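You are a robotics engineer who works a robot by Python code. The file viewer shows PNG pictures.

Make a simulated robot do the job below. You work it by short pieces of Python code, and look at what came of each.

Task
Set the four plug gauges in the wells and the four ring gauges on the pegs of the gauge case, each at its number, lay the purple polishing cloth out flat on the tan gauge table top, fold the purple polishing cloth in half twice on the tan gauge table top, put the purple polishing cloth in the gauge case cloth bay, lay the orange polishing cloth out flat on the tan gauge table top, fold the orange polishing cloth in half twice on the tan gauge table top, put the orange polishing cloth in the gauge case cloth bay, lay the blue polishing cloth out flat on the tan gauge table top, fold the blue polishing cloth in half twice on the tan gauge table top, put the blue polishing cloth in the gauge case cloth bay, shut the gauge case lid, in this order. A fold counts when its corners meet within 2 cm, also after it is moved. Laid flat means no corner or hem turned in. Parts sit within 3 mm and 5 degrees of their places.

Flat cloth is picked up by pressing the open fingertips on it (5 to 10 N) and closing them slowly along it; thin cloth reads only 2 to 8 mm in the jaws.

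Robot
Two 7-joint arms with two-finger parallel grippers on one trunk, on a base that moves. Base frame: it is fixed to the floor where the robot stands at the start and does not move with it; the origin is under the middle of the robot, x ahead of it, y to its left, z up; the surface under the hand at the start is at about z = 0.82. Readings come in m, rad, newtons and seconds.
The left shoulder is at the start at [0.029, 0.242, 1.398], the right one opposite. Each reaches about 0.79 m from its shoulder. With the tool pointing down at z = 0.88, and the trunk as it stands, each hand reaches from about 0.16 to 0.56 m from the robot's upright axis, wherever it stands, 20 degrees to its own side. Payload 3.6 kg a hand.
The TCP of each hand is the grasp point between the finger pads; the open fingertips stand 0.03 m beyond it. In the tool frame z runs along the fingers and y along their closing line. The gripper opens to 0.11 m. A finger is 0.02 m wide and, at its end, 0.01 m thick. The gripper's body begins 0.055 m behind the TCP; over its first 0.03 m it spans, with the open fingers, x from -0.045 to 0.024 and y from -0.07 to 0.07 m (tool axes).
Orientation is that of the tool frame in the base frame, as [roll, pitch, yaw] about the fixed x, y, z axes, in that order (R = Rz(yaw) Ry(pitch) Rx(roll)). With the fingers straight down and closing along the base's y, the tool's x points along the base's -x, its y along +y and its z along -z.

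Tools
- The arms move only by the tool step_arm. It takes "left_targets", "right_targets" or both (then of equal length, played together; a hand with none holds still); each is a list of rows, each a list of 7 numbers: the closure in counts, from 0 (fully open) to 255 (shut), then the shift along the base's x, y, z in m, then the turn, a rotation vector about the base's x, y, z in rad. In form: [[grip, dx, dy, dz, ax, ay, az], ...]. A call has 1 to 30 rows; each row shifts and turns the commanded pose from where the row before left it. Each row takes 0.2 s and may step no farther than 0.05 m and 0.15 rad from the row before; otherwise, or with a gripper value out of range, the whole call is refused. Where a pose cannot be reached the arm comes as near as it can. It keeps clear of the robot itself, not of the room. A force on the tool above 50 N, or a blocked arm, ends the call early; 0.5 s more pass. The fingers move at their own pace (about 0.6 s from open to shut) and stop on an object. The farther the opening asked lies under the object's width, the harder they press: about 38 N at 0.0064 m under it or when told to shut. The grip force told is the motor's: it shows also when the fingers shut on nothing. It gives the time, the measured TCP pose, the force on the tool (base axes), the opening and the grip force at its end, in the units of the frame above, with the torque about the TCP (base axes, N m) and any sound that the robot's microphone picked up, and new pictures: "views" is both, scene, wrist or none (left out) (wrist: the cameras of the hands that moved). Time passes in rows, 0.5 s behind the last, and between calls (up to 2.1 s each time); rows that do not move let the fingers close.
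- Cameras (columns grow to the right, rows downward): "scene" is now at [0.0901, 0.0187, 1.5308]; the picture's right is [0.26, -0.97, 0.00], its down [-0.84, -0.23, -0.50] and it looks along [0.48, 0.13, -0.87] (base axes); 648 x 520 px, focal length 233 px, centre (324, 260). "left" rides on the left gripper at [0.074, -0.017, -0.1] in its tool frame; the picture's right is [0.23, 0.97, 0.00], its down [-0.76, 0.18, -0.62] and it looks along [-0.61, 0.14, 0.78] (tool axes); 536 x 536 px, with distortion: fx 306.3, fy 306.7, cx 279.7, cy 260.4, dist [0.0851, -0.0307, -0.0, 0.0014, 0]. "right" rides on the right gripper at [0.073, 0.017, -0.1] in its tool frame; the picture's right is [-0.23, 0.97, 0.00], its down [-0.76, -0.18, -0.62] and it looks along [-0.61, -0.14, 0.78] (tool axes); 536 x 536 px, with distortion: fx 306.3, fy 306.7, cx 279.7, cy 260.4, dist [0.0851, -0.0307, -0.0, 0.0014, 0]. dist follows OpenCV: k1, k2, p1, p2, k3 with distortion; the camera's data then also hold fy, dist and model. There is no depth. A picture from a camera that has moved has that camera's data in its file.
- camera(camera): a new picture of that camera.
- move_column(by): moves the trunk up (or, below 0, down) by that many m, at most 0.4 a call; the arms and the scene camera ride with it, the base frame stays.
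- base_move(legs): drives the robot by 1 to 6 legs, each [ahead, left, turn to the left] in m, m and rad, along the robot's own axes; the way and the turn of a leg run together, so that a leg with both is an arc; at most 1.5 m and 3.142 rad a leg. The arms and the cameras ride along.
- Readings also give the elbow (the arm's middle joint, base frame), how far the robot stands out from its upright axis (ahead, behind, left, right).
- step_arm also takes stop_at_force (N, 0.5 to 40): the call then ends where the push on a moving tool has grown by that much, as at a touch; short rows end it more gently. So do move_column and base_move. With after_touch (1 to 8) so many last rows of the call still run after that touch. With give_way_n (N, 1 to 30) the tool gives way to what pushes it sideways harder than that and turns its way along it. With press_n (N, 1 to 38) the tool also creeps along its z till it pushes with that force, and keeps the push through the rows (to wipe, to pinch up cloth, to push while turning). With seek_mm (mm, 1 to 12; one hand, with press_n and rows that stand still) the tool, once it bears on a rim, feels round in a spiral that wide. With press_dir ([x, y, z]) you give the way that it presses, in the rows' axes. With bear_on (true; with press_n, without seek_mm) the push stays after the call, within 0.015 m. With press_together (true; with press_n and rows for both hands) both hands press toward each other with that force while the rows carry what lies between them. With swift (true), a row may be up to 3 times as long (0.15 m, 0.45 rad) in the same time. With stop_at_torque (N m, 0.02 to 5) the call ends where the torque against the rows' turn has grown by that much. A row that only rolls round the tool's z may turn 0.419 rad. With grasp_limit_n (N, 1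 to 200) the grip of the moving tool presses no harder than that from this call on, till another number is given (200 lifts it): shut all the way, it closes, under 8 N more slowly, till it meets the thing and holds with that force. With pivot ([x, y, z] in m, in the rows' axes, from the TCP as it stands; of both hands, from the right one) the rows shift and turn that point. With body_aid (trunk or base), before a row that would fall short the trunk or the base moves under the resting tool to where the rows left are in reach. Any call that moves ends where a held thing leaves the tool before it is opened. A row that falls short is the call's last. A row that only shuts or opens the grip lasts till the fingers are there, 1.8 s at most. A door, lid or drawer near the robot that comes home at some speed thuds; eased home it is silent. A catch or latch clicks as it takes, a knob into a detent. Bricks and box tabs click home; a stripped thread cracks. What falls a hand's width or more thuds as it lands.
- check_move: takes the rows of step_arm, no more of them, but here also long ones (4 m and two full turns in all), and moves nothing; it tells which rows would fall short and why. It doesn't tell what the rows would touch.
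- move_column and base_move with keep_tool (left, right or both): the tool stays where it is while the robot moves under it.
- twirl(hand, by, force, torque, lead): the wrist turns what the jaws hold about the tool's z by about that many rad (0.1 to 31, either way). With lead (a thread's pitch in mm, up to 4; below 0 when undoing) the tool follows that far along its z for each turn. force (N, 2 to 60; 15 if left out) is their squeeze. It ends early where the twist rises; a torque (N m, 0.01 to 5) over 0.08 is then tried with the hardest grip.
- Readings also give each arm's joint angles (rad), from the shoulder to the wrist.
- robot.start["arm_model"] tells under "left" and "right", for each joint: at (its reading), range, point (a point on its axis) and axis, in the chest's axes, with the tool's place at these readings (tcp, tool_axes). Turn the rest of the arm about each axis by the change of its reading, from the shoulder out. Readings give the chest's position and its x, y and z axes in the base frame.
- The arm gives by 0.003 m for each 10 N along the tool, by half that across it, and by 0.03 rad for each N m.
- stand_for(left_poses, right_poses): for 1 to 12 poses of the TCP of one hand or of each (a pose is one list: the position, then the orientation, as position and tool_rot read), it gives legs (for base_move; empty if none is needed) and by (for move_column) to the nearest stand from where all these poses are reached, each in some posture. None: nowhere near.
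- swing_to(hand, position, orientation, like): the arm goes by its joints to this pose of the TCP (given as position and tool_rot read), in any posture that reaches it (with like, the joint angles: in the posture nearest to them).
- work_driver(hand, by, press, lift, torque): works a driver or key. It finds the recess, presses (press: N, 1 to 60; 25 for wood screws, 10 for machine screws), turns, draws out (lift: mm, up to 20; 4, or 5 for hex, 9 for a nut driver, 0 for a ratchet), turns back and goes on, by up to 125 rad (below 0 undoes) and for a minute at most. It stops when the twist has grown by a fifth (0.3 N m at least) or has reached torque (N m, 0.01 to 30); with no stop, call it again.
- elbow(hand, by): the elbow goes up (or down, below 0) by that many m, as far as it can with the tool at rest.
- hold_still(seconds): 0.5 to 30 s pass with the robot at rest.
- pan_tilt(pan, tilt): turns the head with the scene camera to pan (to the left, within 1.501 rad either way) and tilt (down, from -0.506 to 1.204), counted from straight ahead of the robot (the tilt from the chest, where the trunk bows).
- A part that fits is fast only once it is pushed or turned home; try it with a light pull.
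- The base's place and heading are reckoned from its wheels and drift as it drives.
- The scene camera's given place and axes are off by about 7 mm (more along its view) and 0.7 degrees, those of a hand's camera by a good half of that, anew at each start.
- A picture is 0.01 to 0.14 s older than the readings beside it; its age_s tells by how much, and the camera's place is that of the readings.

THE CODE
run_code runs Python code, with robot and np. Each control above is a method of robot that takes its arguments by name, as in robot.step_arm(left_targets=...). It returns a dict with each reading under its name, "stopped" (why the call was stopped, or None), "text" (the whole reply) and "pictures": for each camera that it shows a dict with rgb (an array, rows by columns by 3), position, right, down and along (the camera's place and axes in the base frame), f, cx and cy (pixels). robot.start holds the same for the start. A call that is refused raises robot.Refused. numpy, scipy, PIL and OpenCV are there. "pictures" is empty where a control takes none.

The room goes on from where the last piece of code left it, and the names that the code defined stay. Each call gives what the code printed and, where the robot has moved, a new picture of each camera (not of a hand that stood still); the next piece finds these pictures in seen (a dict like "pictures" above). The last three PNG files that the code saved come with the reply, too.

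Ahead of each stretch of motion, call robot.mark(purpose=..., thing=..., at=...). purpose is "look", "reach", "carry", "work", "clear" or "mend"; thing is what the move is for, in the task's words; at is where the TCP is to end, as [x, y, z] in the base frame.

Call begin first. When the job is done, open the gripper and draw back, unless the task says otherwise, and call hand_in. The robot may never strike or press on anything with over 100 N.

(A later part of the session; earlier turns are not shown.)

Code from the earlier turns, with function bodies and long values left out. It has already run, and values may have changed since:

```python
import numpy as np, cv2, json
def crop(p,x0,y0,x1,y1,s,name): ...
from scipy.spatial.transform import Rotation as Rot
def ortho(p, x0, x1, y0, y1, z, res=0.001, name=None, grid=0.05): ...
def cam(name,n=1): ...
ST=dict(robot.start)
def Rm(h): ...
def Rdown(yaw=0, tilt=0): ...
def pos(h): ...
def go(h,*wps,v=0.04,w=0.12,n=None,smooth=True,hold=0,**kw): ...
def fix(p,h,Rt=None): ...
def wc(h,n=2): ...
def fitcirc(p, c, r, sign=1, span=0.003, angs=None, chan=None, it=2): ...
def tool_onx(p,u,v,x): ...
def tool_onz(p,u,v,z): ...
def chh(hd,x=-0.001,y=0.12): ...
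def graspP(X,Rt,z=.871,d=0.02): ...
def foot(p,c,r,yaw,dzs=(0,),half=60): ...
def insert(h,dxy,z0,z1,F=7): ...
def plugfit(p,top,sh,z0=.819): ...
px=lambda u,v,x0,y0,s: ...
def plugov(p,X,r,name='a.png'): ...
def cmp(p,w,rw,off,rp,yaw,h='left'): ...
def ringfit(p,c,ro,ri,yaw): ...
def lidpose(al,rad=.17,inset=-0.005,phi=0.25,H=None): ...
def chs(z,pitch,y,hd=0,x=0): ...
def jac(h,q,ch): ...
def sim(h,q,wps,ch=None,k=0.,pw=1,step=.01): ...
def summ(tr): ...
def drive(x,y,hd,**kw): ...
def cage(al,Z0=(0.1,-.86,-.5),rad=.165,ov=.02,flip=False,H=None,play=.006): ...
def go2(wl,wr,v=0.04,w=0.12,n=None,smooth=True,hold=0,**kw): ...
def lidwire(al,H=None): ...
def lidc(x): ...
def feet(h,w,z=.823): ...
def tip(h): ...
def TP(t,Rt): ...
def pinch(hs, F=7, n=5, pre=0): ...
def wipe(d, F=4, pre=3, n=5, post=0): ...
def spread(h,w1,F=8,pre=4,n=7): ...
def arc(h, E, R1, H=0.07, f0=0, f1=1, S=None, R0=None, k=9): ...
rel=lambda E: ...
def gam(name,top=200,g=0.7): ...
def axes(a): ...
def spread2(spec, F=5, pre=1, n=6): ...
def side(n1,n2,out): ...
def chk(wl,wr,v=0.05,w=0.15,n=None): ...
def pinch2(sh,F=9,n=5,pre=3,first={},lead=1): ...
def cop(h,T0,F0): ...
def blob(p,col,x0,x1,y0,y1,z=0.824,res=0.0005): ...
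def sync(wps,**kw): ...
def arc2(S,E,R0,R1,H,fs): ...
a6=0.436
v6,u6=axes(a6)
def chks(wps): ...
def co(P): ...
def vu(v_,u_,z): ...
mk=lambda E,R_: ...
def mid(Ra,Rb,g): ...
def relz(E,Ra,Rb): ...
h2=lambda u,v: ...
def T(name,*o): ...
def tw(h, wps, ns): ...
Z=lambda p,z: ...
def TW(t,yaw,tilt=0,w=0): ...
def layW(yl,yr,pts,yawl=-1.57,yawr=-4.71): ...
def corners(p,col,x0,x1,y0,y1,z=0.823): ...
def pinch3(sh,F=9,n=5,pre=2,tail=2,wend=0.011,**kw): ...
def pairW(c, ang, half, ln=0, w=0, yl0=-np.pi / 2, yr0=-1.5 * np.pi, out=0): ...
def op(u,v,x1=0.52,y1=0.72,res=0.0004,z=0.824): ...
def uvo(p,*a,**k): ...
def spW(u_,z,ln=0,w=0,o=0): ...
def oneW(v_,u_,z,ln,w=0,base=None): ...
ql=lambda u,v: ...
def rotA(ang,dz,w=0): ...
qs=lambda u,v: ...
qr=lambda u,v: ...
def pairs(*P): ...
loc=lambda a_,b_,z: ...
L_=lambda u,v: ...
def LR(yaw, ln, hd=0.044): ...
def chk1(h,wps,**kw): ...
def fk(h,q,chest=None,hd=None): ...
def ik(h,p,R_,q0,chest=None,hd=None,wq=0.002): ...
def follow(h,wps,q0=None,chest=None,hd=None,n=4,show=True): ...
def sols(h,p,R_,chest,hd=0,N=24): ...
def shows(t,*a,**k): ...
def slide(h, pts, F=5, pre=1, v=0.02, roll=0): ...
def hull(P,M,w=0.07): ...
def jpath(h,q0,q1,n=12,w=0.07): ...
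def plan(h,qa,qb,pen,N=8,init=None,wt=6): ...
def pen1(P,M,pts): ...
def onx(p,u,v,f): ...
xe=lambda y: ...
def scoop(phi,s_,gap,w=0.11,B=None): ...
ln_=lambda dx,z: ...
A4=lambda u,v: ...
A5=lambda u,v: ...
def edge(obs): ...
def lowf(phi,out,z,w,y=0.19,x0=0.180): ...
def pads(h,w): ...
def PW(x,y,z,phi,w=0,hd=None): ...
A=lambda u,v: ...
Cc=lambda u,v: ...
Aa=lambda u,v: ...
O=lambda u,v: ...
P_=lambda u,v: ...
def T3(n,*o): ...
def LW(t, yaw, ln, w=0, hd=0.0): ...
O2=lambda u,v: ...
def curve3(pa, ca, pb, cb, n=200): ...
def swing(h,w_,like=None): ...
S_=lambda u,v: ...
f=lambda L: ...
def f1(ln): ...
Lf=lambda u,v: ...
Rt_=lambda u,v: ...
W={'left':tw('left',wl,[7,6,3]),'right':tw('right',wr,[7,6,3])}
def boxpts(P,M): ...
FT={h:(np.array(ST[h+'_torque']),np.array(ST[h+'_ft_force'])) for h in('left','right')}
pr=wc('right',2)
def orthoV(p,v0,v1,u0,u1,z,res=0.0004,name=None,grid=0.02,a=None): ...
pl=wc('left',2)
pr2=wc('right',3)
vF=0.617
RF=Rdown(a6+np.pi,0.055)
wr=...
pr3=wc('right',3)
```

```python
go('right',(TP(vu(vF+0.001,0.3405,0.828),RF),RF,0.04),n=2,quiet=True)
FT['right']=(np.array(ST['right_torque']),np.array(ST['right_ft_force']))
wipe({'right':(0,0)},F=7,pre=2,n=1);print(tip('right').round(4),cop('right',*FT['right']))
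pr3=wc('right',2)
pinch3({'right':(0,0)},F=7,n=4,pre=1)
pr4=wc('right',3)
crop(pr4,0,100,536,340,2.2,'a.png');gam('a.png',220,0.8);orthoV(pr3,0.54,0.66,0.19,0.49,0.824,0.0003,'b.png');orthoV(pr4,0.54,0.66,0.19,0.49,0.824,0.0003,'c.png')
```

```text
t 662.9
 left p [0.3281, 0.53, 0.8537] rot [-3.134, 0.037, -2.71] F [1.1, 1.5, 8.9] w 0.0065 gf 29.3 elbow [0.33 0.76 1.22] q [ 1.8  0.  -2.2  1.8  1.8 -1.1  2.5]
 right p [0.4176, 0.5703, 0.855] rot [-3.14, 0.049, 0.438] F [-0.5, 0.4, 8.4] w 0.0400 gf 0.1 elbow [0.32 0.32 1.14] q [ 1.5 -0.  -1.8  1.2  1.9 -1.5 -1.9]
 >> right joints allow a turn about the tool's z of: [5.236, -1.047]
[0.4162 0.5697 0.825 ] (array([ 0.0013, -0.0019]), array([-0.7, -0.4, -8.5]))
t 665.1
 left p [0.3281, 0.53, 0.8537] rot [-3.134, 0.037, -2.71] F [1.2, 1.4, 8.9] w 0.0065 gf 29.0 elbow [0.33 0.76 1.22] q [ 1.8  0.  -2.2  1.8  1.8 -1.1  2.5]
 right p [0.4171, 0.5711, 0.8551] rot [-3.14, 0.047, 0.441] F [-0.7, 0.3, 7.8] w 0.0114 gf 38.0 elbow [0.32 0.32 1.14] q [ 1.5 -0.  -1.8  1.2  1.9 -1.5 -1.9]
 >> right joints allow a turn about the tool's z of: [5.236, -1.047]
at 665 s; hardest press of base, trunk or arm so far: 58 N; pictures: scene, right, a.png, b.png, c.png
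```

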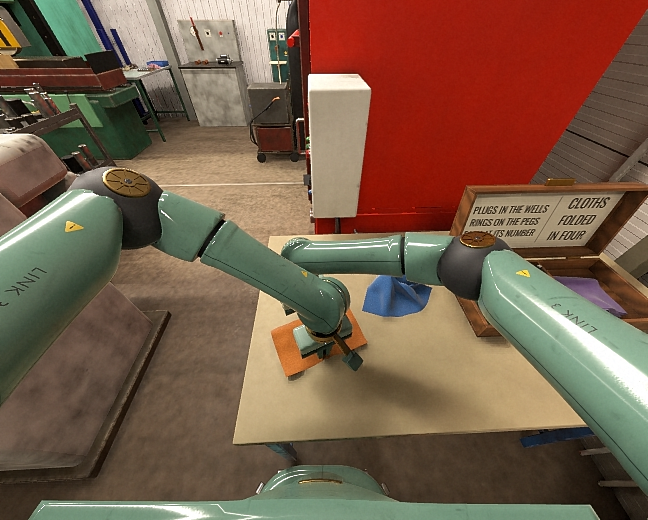

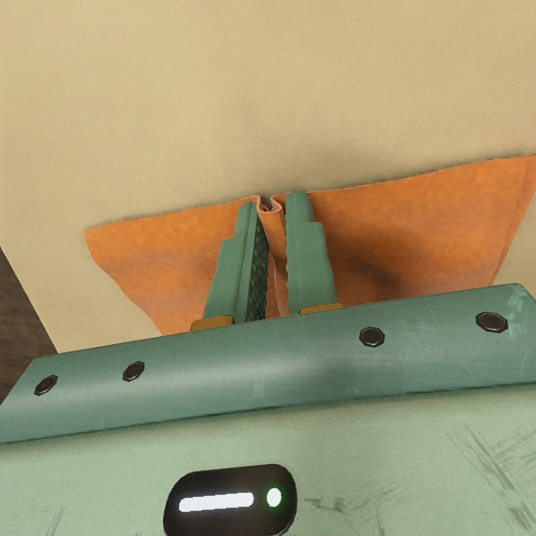

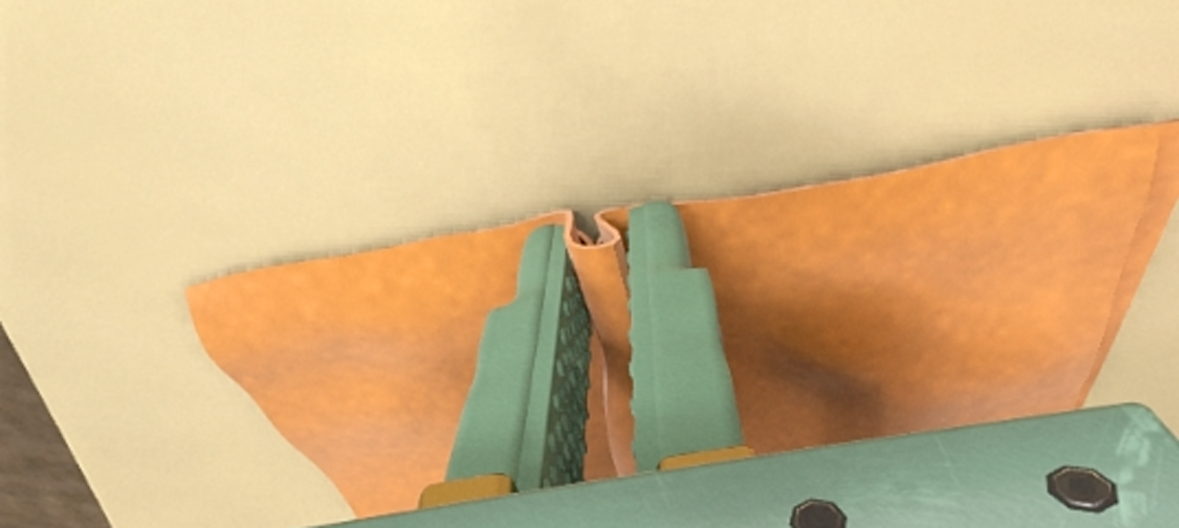

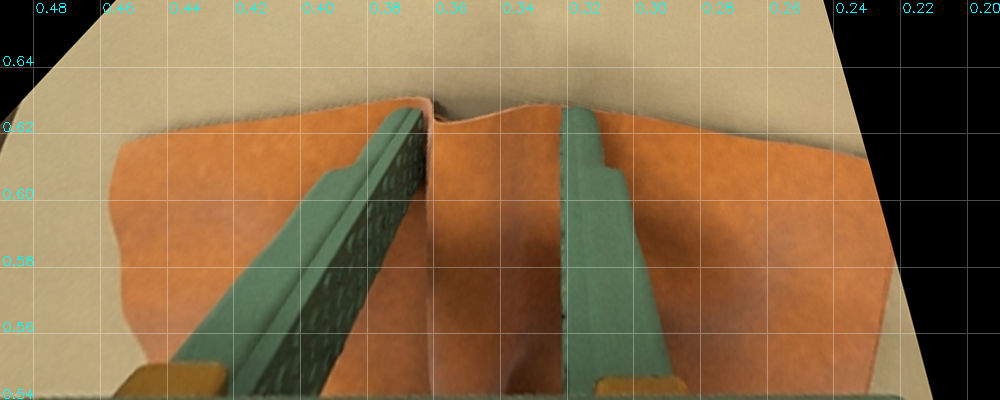

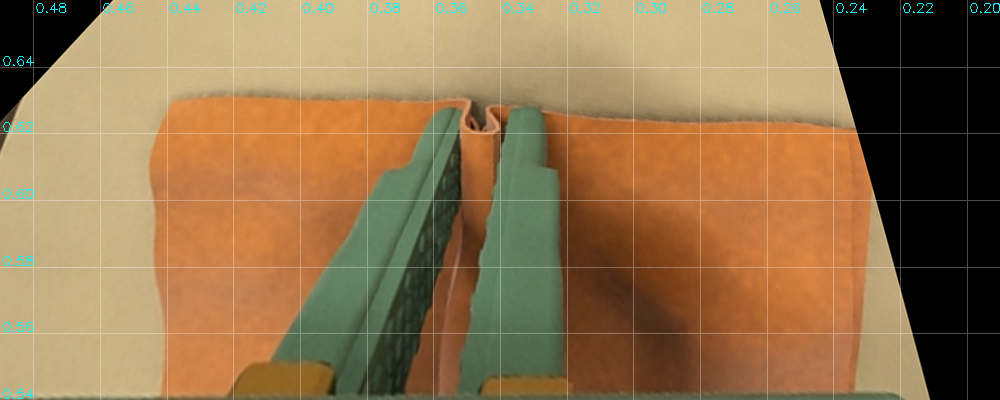

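```python
pr4=wc('right',8)
crop(pr4,240,180,300,240,14,'a.png');gam('a.png',220,0.8)
```

```text
at 665 s; hardest press of base, trunk or arm so far: 58 N; pictures: a.png
```

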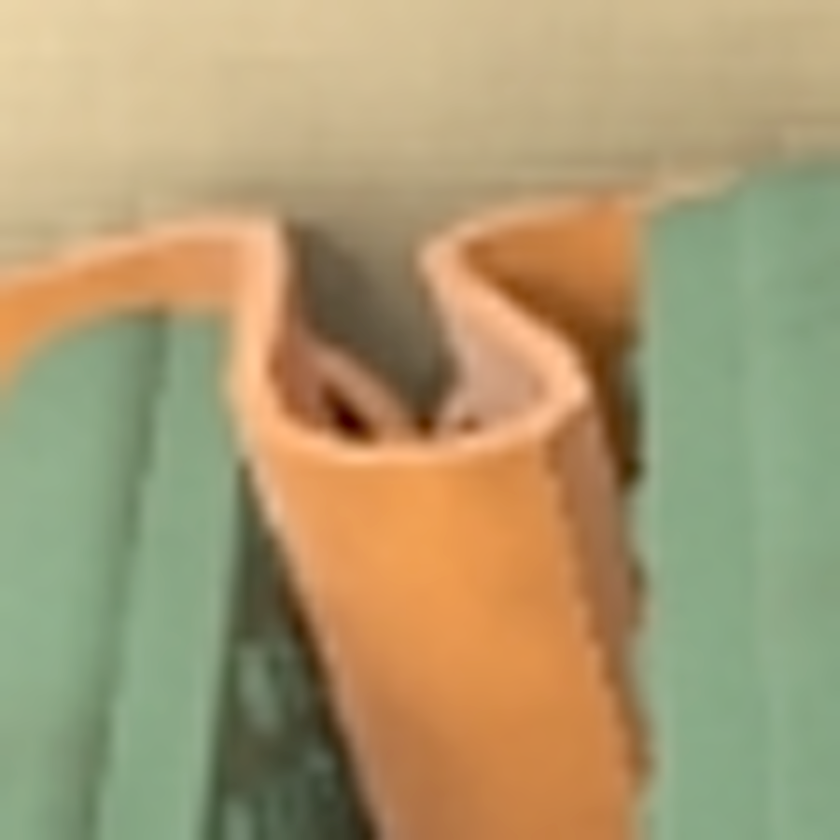

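```python
robot.mark(purpose='mend',thing='orange polishing cloth',at=pos('right').tolist())
t_=tip('right');R_=Rm('right')
sync({'right':[(TP(t_+[0,0,0.0035],R_),R_,0),(TP(t_+[0,0,0.0045],R_),R_,0.02),(TP(t_+[0,0,0.0045]-u6*0.0035,R_),R_,0.026),(TP(t_+[0,0,0.002]-u6*0.0035,R_),R_,0.026)]},quiet=True)
pr3=wc('right',3);crop(pr3,210,170,330,250,8,'b.png');gam('b.png',220,0.8)
pinch3({'right':(0,0)},F=7,n=3,pre=3,wend=0.014)
pr4=wc('right',4)
crop(pr4,210,170,330,250,8,'a.png');gam('a.png',220,0.8);orthoV(pr4,0.54,0.66,0.19,0.49,0.824,0.0003,'c.png')
```

```text
t 672.9
 left p [0.3281, 0.5301, 0.8537] rot [-3.134, 0.037, -2.711] F [1.3, 1.2, 8.8] w 0.0065 gf 28.7 elbow [0.33 0.76 1.22] q [ 1.8  0.  -2.2  1.8  1.8 -1.1  2.5]
 right p [0.4191, 0.5671, 0.855] rot [-3.138, 0.051, 0.44] F [-0.8, 0.9, 7.6] w 0.0049 gf 11.0 elbow [0.32 0.32 1.14] q [ 1.5 -0.  -1.8  1.2  1.9 -1.5 -1.9]
 >> right joints allow a turn about the tool's z of: [5.236, -1.222]
at 673 s; hardest press of base, trunk or arm so far: 58 N; pictures: scene, right, b.png, a.png, c.png
```

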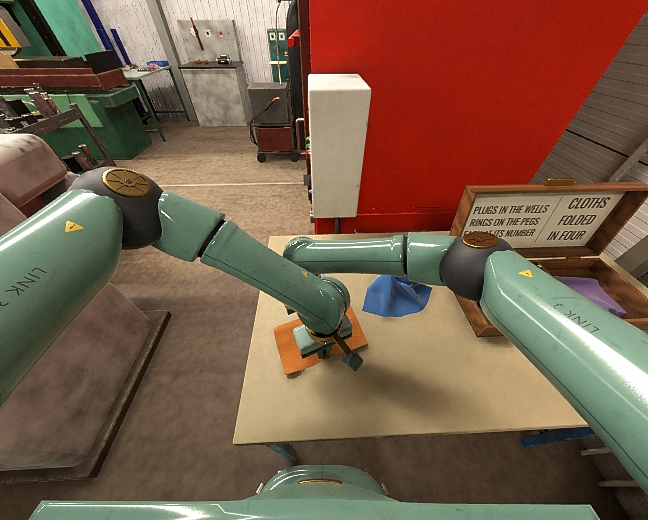

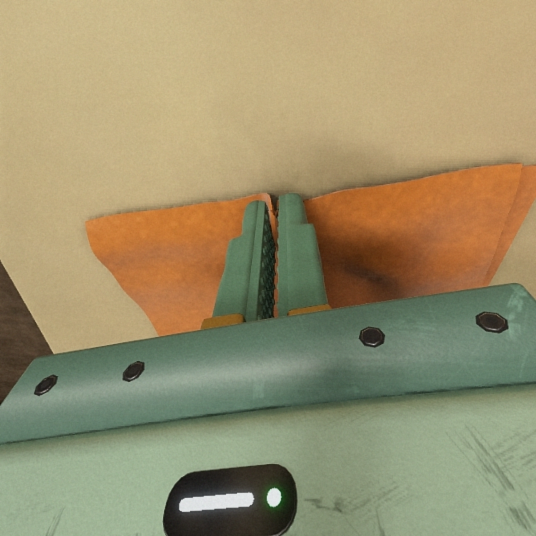

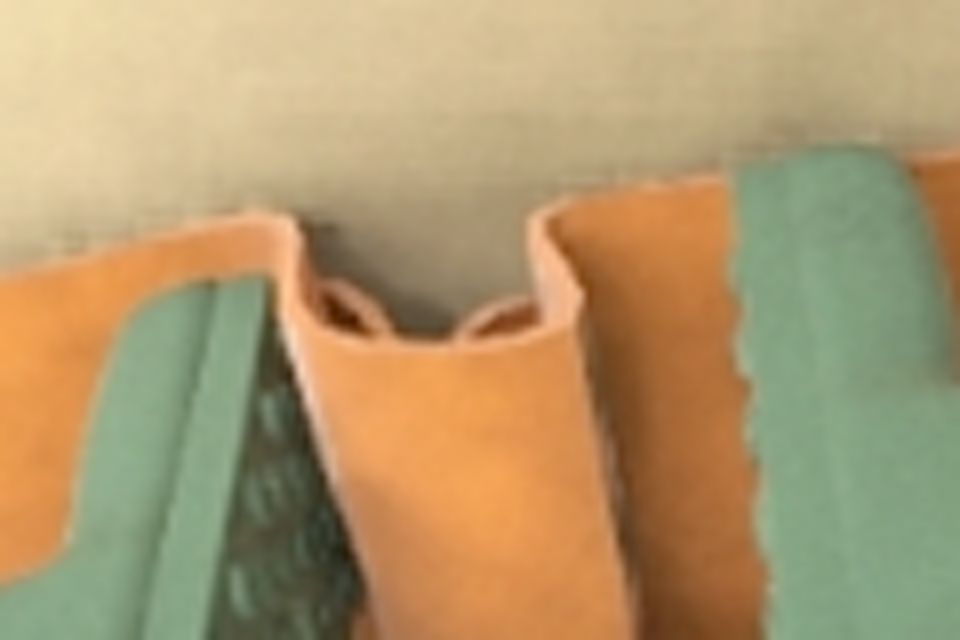

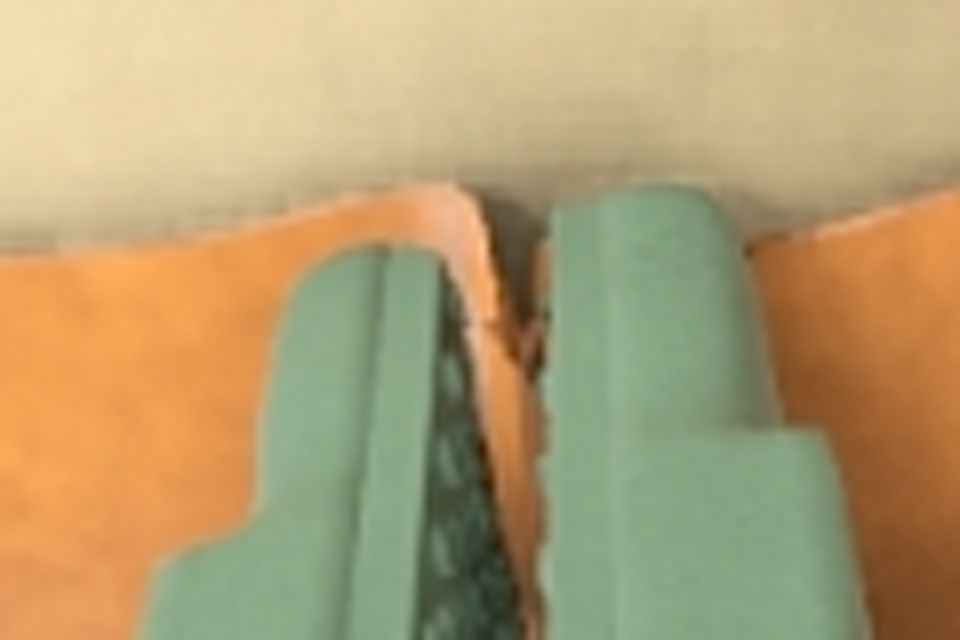

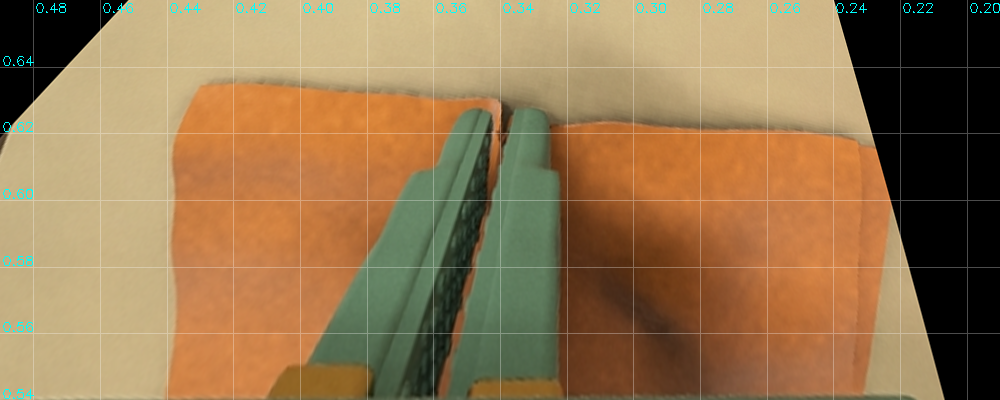

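```python
tL0=tip('left');tR0=tip('right');RL0=Rm('left');RR0=Rm('right');print(co(tL0),co(tR0),tL0[2],tR0[2])
def f2(du_,z,ln,dv=-0.025,w=0,o=0,rot=0):
    L=Rot.from_rotvec(v6*ln);Zr=Rot.from_euler('z',rot)
    A=Zr*L*RL0*Rot.from_euler('y',-o*0.5);B=Zr*L*RR0*Rot.from_euler('y',-o)
    c=(tL0+tR0)/2;c=Z(c+u6*du_+v6*dv,z);d=Zr.apply(Z(tR0-tL0,0)/2+v6*0.0005)
    return (TP(c-d,A),A,w),(TP(c+d,B),B,w)
print(f2(0,.9,0.5)[0][1].apply([0,0,1])@u6, f2(0,.9,0,o=0.1)[1][1].apply([0,0,1])@v6)
def lay2(ln,dv,o,u0=0.06):
    P=[f2(0.005,0.87,0,dv*.3),f2(u0*.7,0.945,0.1,dv,0,o*.3),f2(u0,0.945,0.25,dv,0,o*.6),f2(u0-0.018,0.93,0.3,dv,0,o*.7),f2(u0-0.05,0.908,ln*.8,dv,0,o),f2(u0-0.085,0.872,ln,dv,0,o),f2(u0-0.11,0.85,ln,dv,0,o),f2(u0-0.122,0.843,ln,dv,0,o)]
    return [p[0] for p in P],[p[1] for p in P]
for ln,dv,o in((0.5,-0.02,0.0),(0.5,-0.02,0.06),(0.4,-0.02,0.0),(0.4,-0.02,0.06),(0.3,-0.02,0.04)):
    wl,wr=lay2(ln,dv,o);print(ln,dv,o,chk(wl,wr,0.02))
follow('left',lay2(0.45,-0.02,0.05)[0])
```

```text
[0.5224 0.3417] [0.6179 0.3372] 0.8237213967872451 0.8250391998996893
0.4722450472088942 -0.1504395966635459
0.5 -0.02 0.0 (18, 'left hand would fall short: row 13, 15 (row 13: the arm would meet the other arm; short by 0.013 m and 0.017 rad; the last pose is in reach with the trunk moved by -0.25 m; with body_aid the robot looks for a place from which the rows are in reach)')
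0.5 -0.02 0.06 (18, 'left hand would fall short: row 14, 15, 17 (row 14: the arm would meet the other arm; short by 0.004 m and 0.0 rad; the last pose is in reach with the trunk moved by -0.25 m; with body_aid the robot looks for a place from which the rows are in reach)')
0.4 -0.02 0.0 (18, 'left hand would fall short: row 13, 14, 16 (row 13: the arm would meet the other arm; short by 0.004 m and 0.0 rad; the last pose is in reach with the trunk moved by 0.05 m; with body_aid the robot looks for a place from which the rows are in reach)')
0.4 -0.02 0.06 (18, 'left hand would fall short: row 16 (row 16: the arm would meet the other arm; short by 0.013 m and 0.0 rad; the last pose is in reach with the trunk moved by 0.05 m; with body_aid the robot looks for a place from which the rows are in reach)')
0.3 -0.02 0.04 (18, 'left hand would fall short: row 16, 17 (row 16: the arm would meet the other arm; short by 0.004 m and 0.0 rad; the last pose is in reach with the trunk moved by 0.05 m; with body_aid the robot looks for a place from which the rows are in reach)')
    [ 1.71  0.16 -1.99  1.88  1.82 -1.4   2.59] 0.0001 elbow [0.33 0.8  1.2 ]
    [ 2.07  0.12 -2.07  2.04  2.12 -1.31  2.56] 0.0 elbow [0.31 0.78 1.31]
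    [ 2.08  0.06 -2.1   1.98  2.28 -1.42  2.53] 0.0 elbow [0.31 0.77 1.32]
    [ 2.   -0.01 -2.09  1.86  2.32 -1.52  2.55] 0.0 elbow [0.32 0.74 1.29]
    [ 1.85 -0.1  -2.04  1.64  2.35 -1.7   2.57] 0.0001 elbow [0.32 0.71 1.25]
    [ 1.6  -0.22 -1.94  1.31  2.35 -2.02  2.62] 0.0001 elbow [0.31 0.68 1.17]
    [ 1.43 -0.29 -1.82  1.11  2.25 -2.17  2.62] 0.0002 elbow [0.3  0.66 1.13]
    [ 1.36 -0.33 -1.75  1.    2.19 -2.24  2.61] 0.0003 elbow [0.29 0.64 1.11]
at 673 s; hardest press of base, trunk or arm so far: 58 N; pictures: scene
```

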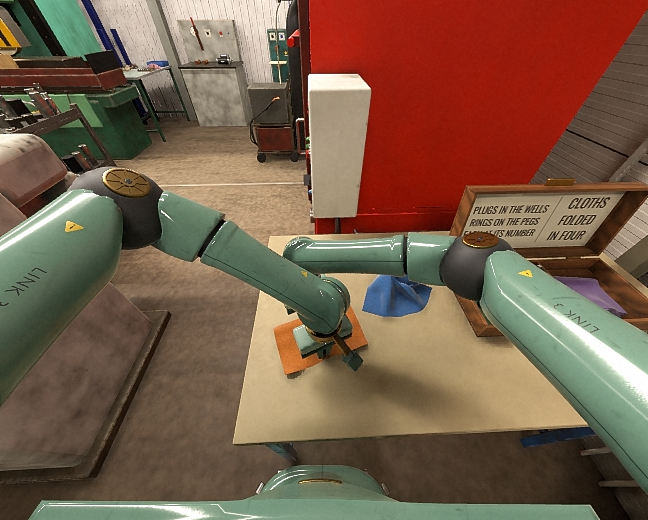

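```python
def lay2(ln,rot,c0,o):
    # c0: xy of the touch-down; rot: turn of the pair
    vr,ur=axes(a6+rot);cn=Z((tL0+tR0)/2,0);c0=np.array([*c0,0.])
    def P(c,z,l_,o_,r_,w=0):
        L=Rot.from_rotvec(v6*l_);Zr=Rot.from_euler('z',r_)
        A=Zr*L*RL0*Rot.from_euler('y',-o_*0.5);B=Zr*L*RR0*Rot.from_euler('y',-o_);d=Zr.apply(Z(tR0-tL0,0)/2+v6*0.0005);c=Z(c,z)
        return (TP(c-d,A),A,w),(TP(c+d,B),B,w)
    Ps=[P(cn,0.87,0,0,0),P((cn+c0)/2,0.945,0.1,o*.3,rot*.7),P(c0,0.945,0.25,o*.6,rot)]+[P(c0-ur*s_,z,l_,o,rot) for s_,z,l_ in((0.018,0.93,0.3),(0.05,0.908,ln*.8),(0.085,0.872,ln),(0.11,0.85,ln),(0.122,0.843,ln))]
    return [p[0] for p in Ps],[p[1] for p in Ps],P
for rot in(0,-0.2,-0.35):
  for c0 in((0.33,0.60),(0.35,0.60),(0.35,0.56)):
    for o in(0.02,0.08):
        wl,wr,_=lay2(0.45,rot,c0,o);print(rot,c0,o,chk(wl,wr,0.02)[1][:110])
```

```text
0 (0.33, 0.6) 0.02 left hand would fall short: row 14, 16 (row 14: the arm would meet the other arm; short by 0.013 m and 0.017 r
0 (0.33, 0.6) 0.08 left hand would fall short: row 16 (row 16: the arm would meet the other arm; short by 0.014 m and 0.0 rad; th
0 (0.35, 0.6) 0.02 left hand would fall short: row 13, 15, 17 (row 13: the arm would meet the other arm; short by 0.013 m and 0.0
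0 (0.35, 0.6) 0.08 left hand would fall short: row 14, 16 (row 14: the arm would meet the other arm; short by 0.013 m and 0.017 r
0 (0.35, 0.56) 0.02 left hand would fall short: row 11, 13, 15 (row 11: the arm would meet the other arm; short by 0.011 m and 0.0
0 (0.35, 0.56) 0.08 left hand would fall short: row 13, 15, 17 (row 13: the arm would meet the other arm; short by 0.014 m and 0.0
-0.2 (0.33, 0.6) 0.02 every row is in reach
-0.2 (0.33, 0.6) 0.08 every row is in reach
-0.2 (0.35, 0.6) 0.02 every row is in reach
-0.2 (0.35, 0.6) 0.08 every row is in reach
-0.2 (0.35, 0.56) 0.02 left hand would fall short: row 17 (row 17: joint 2 at its end (1 is at the shoulder); short by 0.007 m and 0.
-0.2 (0.35, 0.56) 0.08 left hand would fall short: row 17 (row 17: joint 2 at its end (1 is at the shoulder); short by 0.007 m and 0.
-0.35 (0.33, 0.6) 0.02 every row is in reach
-0.35 (0.33, 0.6) 0.08 every row is in reach
-0.35 (0.35, 0.6) 0.02 every row is in reach
-0.35 (0.35, 0.6) 0.08 every row is in reach
-0.35 (0.35, 0.56) 0.02 every row is in reach
-0.35 (0.35, 0.56) 0.08 every row is in reach
at 673 s; hardest press of base, trunk or arm so far: 58 N; pictures: scene
```

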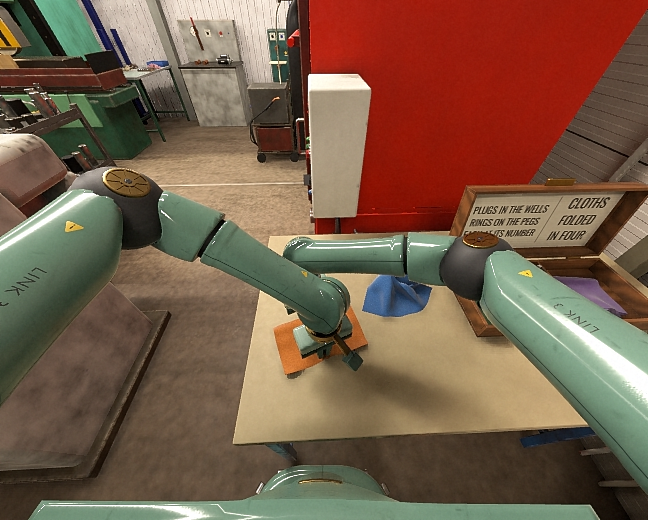

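```python
rot2=-0.2;c02=np.array([0.335,0.60,0])
wl,wr,P2=lay2(0.45,rot2,c02[:2],0.02)
robot.mark(purpose='work',thing='orange polishing cloth',at=wl[-1][0].tolist())
go2(wl[:3],wr[:3],v=0.016,w=0.07,hold=1)
pr=wc('right',2);pl=wc('left',2);s=cam('scene',2)
crop(pl,140,40,400,330,3,'a.png');crop(pr,140,40,400,330,3,'b.png');side('a.png','b.png','c.png');gam('c.png',220,0.8)
```

```text
t 675.9
 left p [0.288, 0.584, 0.9711] rot [2.894, 0.042, -2.917] F [0.7, 0.1, -0.7] w 0.0039 gf 37.9 elbow [0.31 0.77 1.32] q [ 2.1  0.1 -2.1  2.   2.2 -1.4  2.4]
 right p [0.3863, 0.6018, 0.9713] rot [-2.888, 0.061, 0.256] F [-0.9, -0.3, -0.3] w 0.0047 gf 10.4 elbow [0.33 0.28 1.19] q [ 1.6  0.1 -1.7  1.5  2.1 -1.5 -1.6]
 >> left joints allow a turn about the tool's z of: [6.283, -1.396]
 >> right joints allow a turn about the tool's z of: [5.236, -1.571]
at 677 s; hardest press of base, trunk or arm so far: 58 N; pictures: scene, right, left, c.png
```

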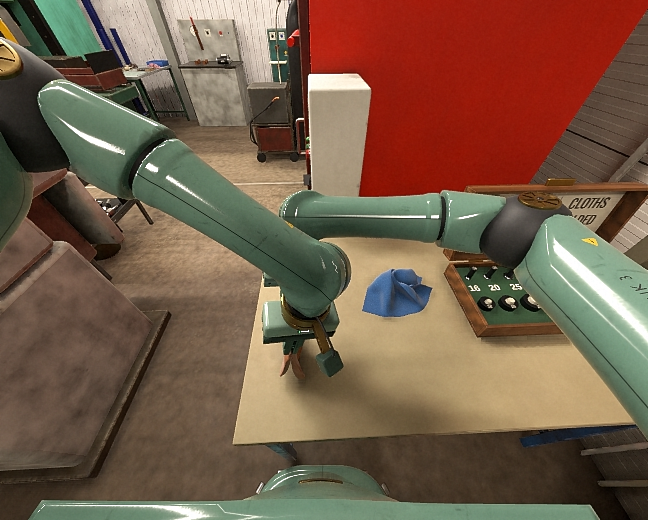

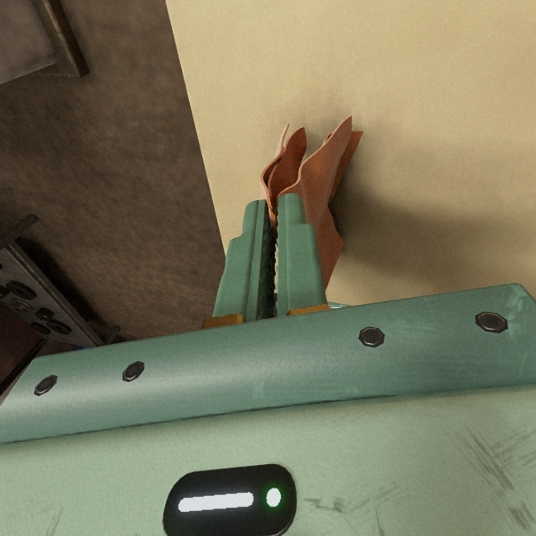

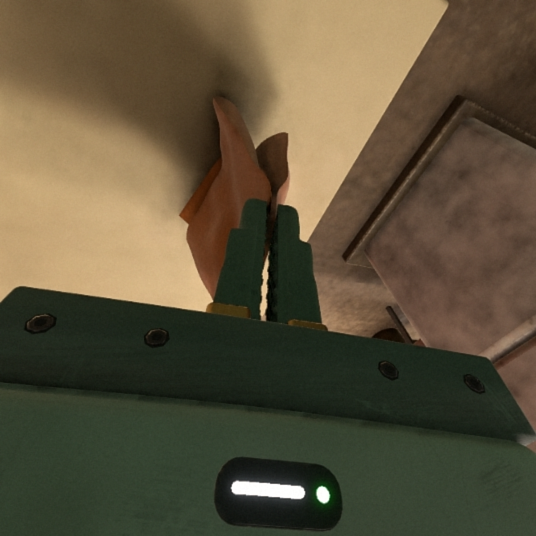

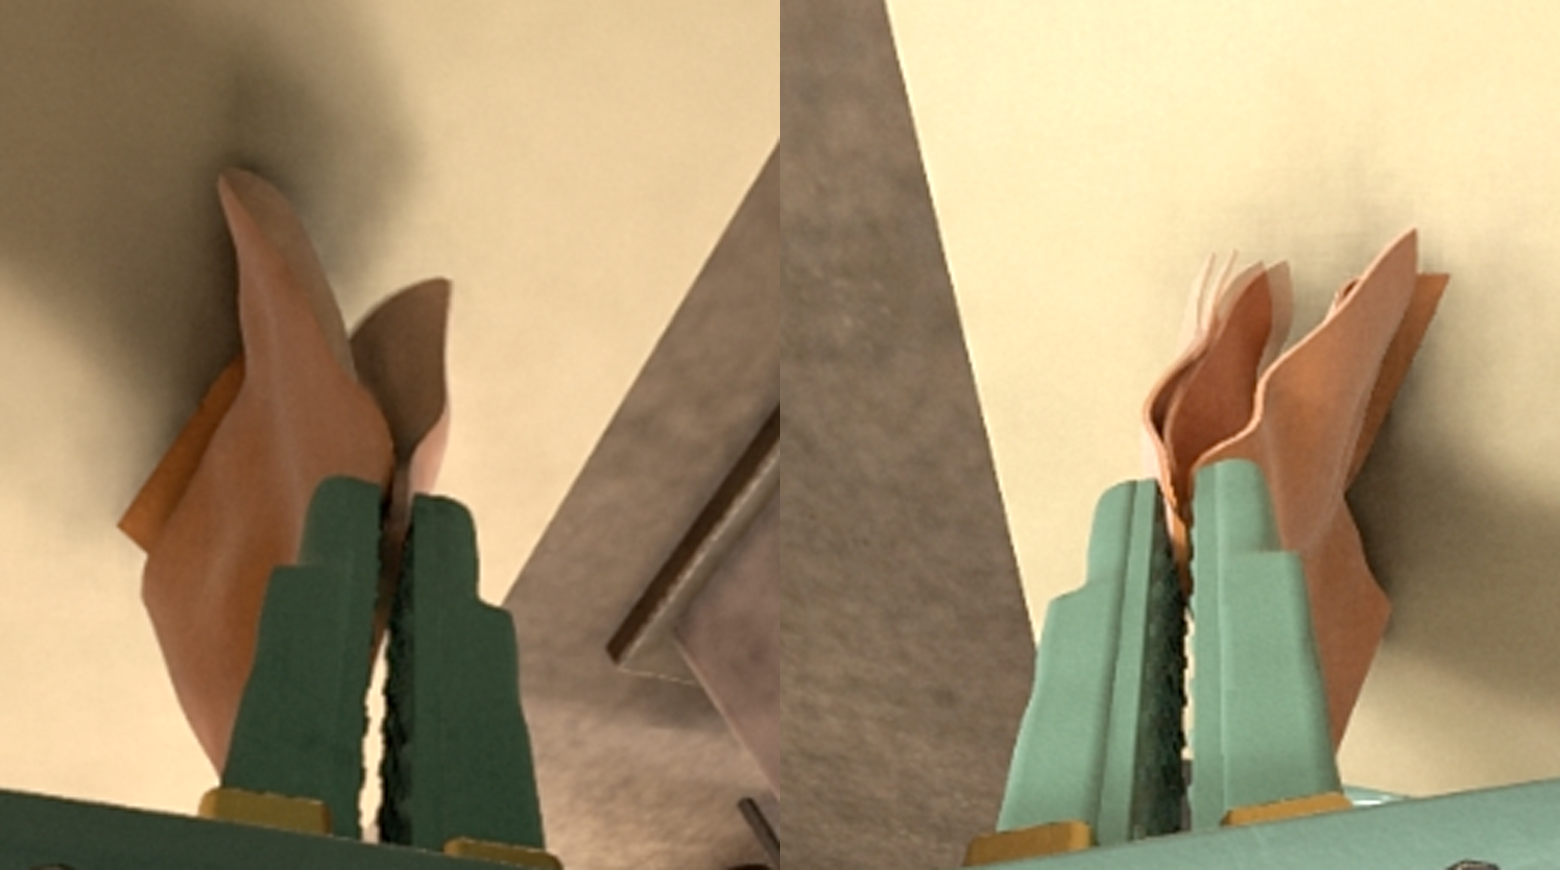

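```python
a,b=P2(c02,0.962,0.25,0.012,rot2)
go2([a],[b],n=2,hold=2,quiet=True)
robot.hold_still(seconds=1.0)
pr=wc('right',1);pl=wc('left',1)
crop(pl,170,70,330,260,5,'a.png');crop(pr,230,70,390,260,5,'b.png');side('a.png','b.png','c.png');gam('c.png',200,0.7)
```

```text
at 679 s; hardest press of base, trunk or arm so far: 58 N; pictures: scene, right, left, c.png
```

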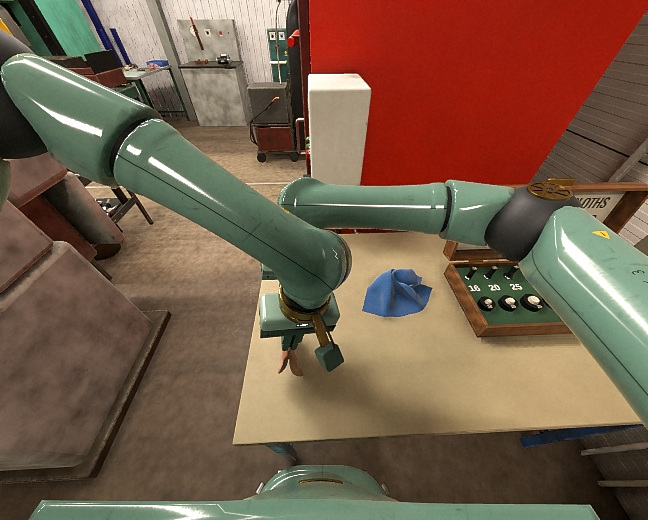

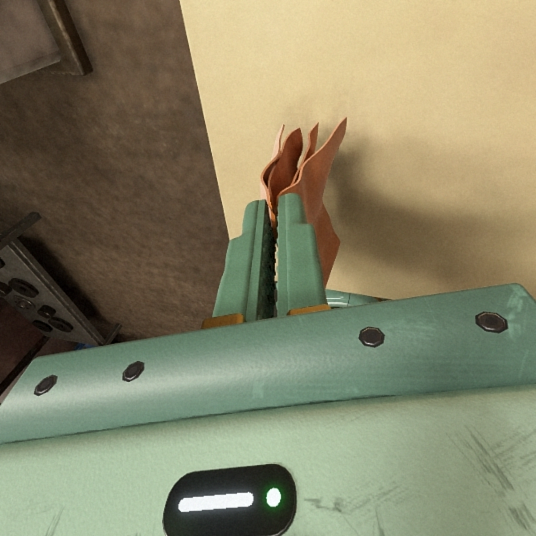

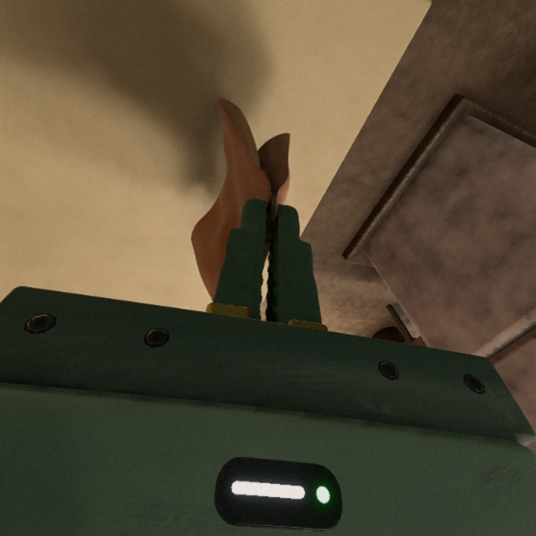

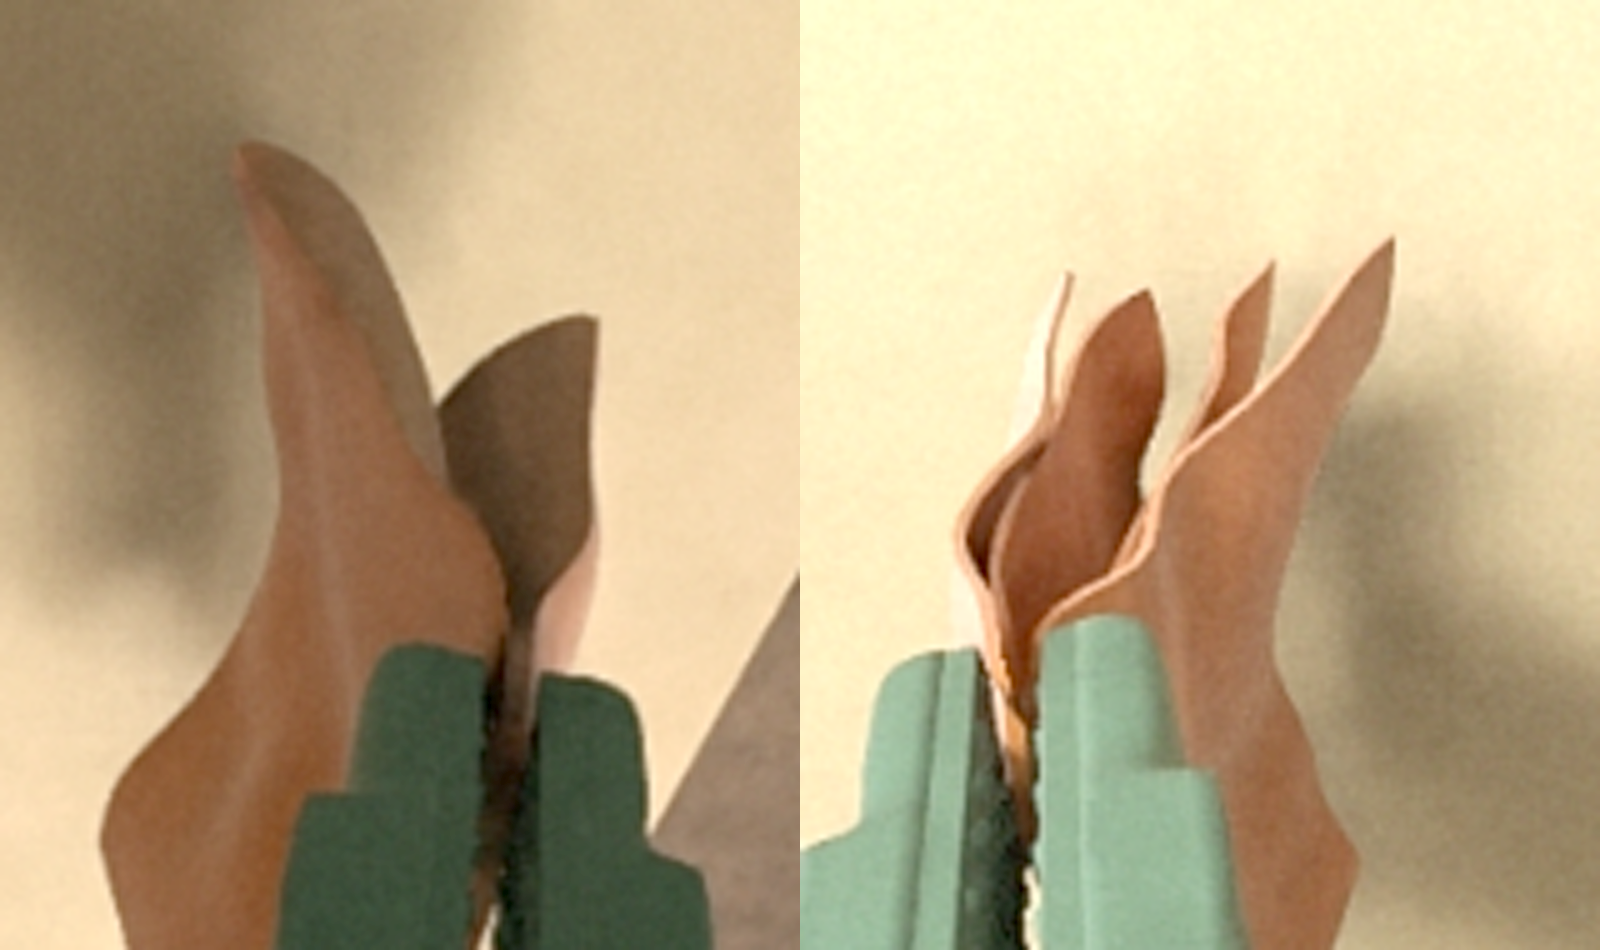

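```python
def lay3(c,rot,ln):
    vr,ur=axes(a6+rot);c=np.array([*c,0.])
    P=[P2(c,0.958,0.25,0.015,rot)]+[P2(c-ur*s_,z,l_,0.02,rot) for s_,z,l_ in((0.02,0.941,0.27),(0.075,0.921,0.33),(0.11,0.897,ln*.9),(0.138,0.868,ln),(0.158,0.85,ln),(0.168,0.843,ln))]
    return [p[0] for p in P],[p[1] for p in P],c-ur*0.168
for c,rot in(((0.325,0.64),-0.25),((0.33,0.635),-0.3),((0.33,0.625),-0.3)):
    wl,wr,ce=lay3(c,rot,0.42);print(c,rot,ce.round(3),chk(wl,wr,0.016)[1][:150])
```

```text
(0.325, 0.64) -0.25 [0.356 0.475 0.   ] every row is in reach
(0.33, 0.635) -0.3 [0.353 0.469 0.   ] every row is in reach
(0.33, 0.625) -0.3 [0.353 0.459 0.   ] every row is in reach
at 680 s; hardest press of base, trunk or arm so far: 58 N; pictures: scene
```

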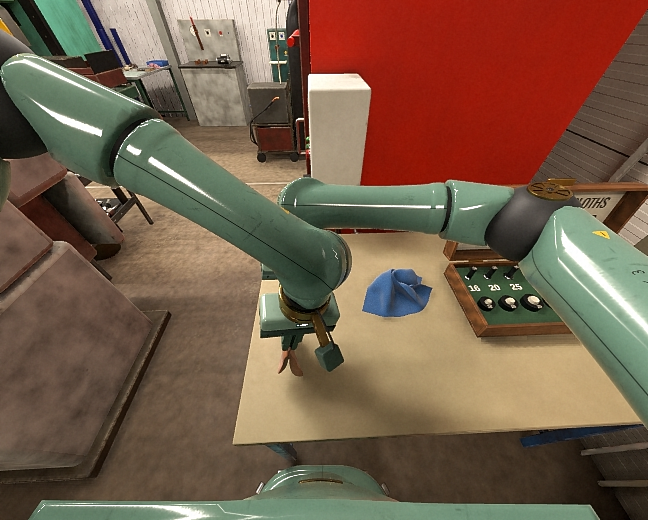

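```python
rot2=-0.25;wl,wr,ce=lay3((0.32,0.63),rot2,0.42);print(chk(wl,wr,0.016))
robot.mark(purpose='work',thing='orange polishing cloth',at=wl[-1][0].tolist())
go2(wl[:3],wr[:3],v=0.012,w=0.07,quiet=True)
pr=wc('right',1);pl=wc('left',1)
crop(pl,170,70,370,260,4,'a.png');crop(pr,190,70,390,260,4,'b.png');side('a.png','b.png','c.png');gam('c.png',200,0.7)
```

```text
(17, 'every row is in reach')
at 683 s; hardest press of base, trunk or arm so far: 58 N; pictures: scene, right, left, c.png
```

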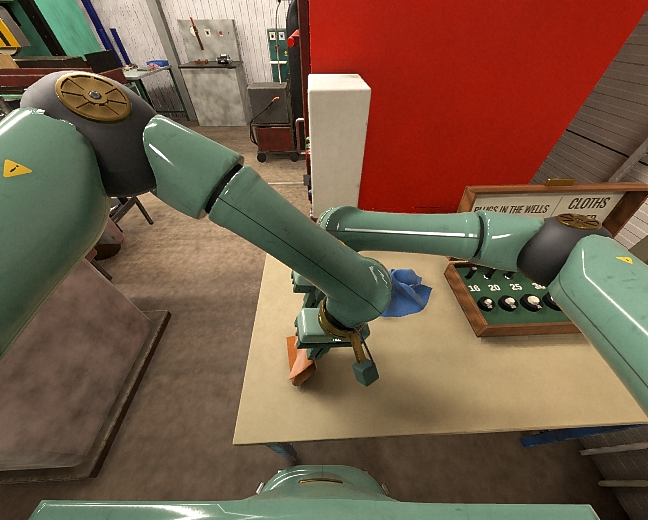

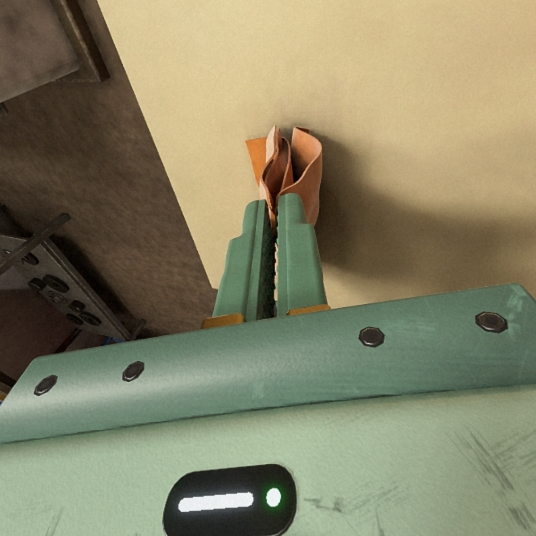

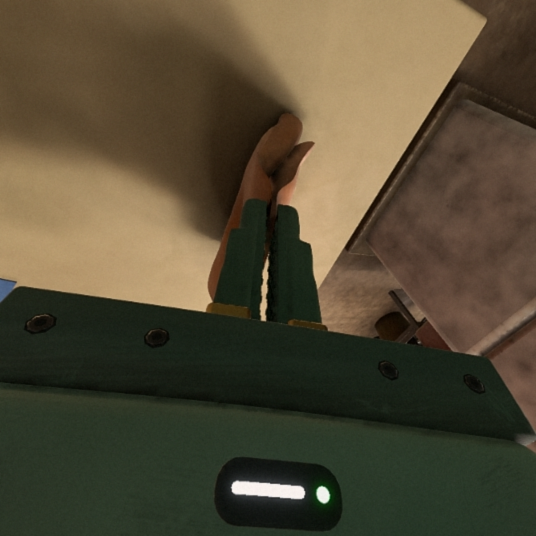

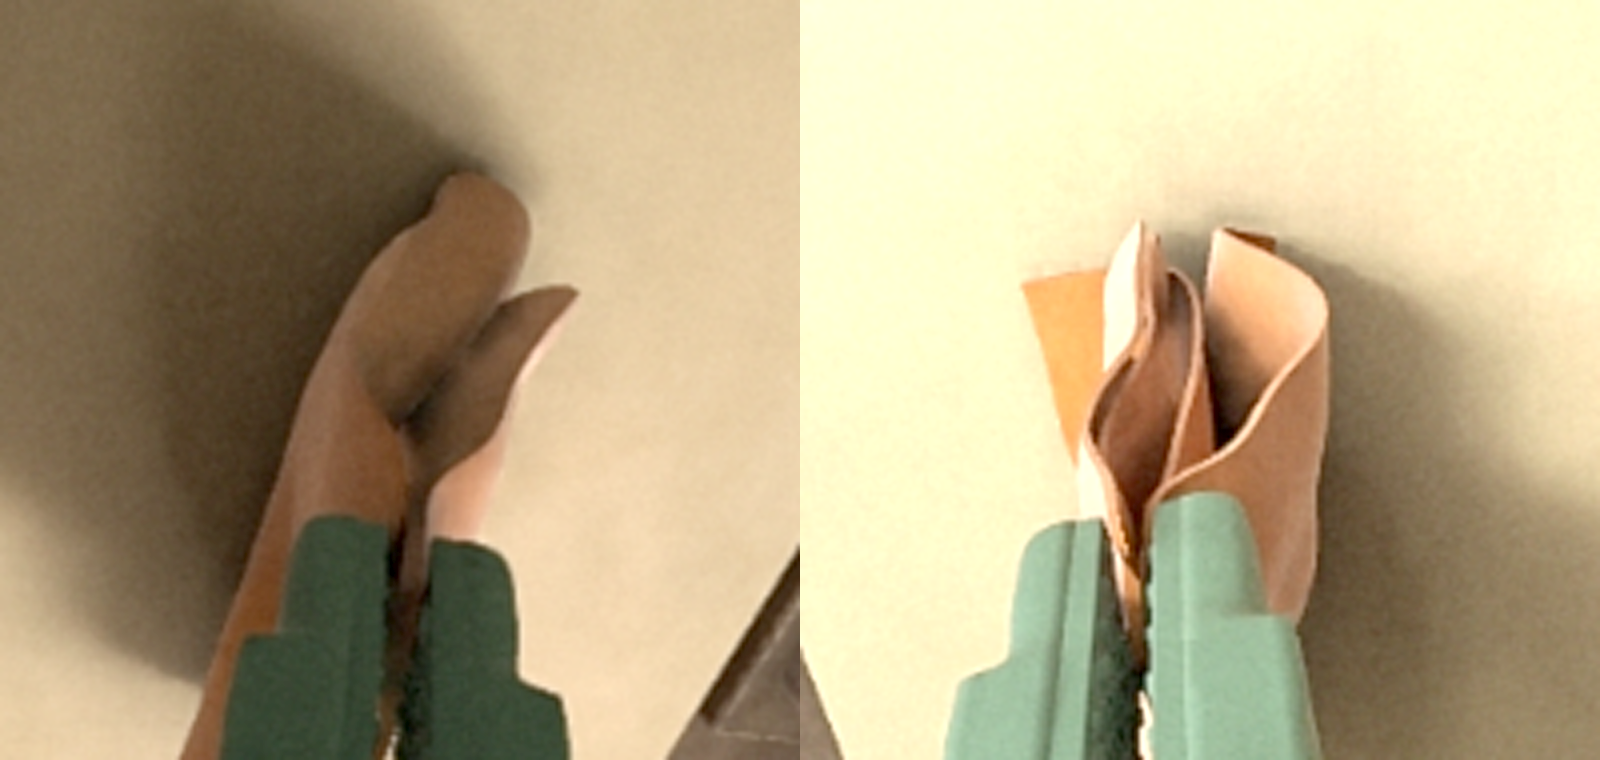

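```python
cc=Z((tip('left')+tip('right'))/2,0);rot2=-0.36;vr,ur=axes(a6+rot2)
a,b=P2(cc-ur*0.015,0.93,0.4,0.02,-0.3);a2,b2=P2(cc-ur*0.038,0.928,0.45,0.02,rot2)
go2([a,a2],[b,b2],v=0.012,w=0.07,quiet=True)
pr=wc('right',1);pl=wc('left',1)
crop(pl,170,70,370,260,4,'a.png');crop(pr,190,70,390,260,4,'b.png');side('a.png','b.png','c.png');gam('c.png',200,0.7)
```

```text
at 685 s; hardest press of base, trunk or arm so far: 58 N; pictures: scene, right, left, c.png
```

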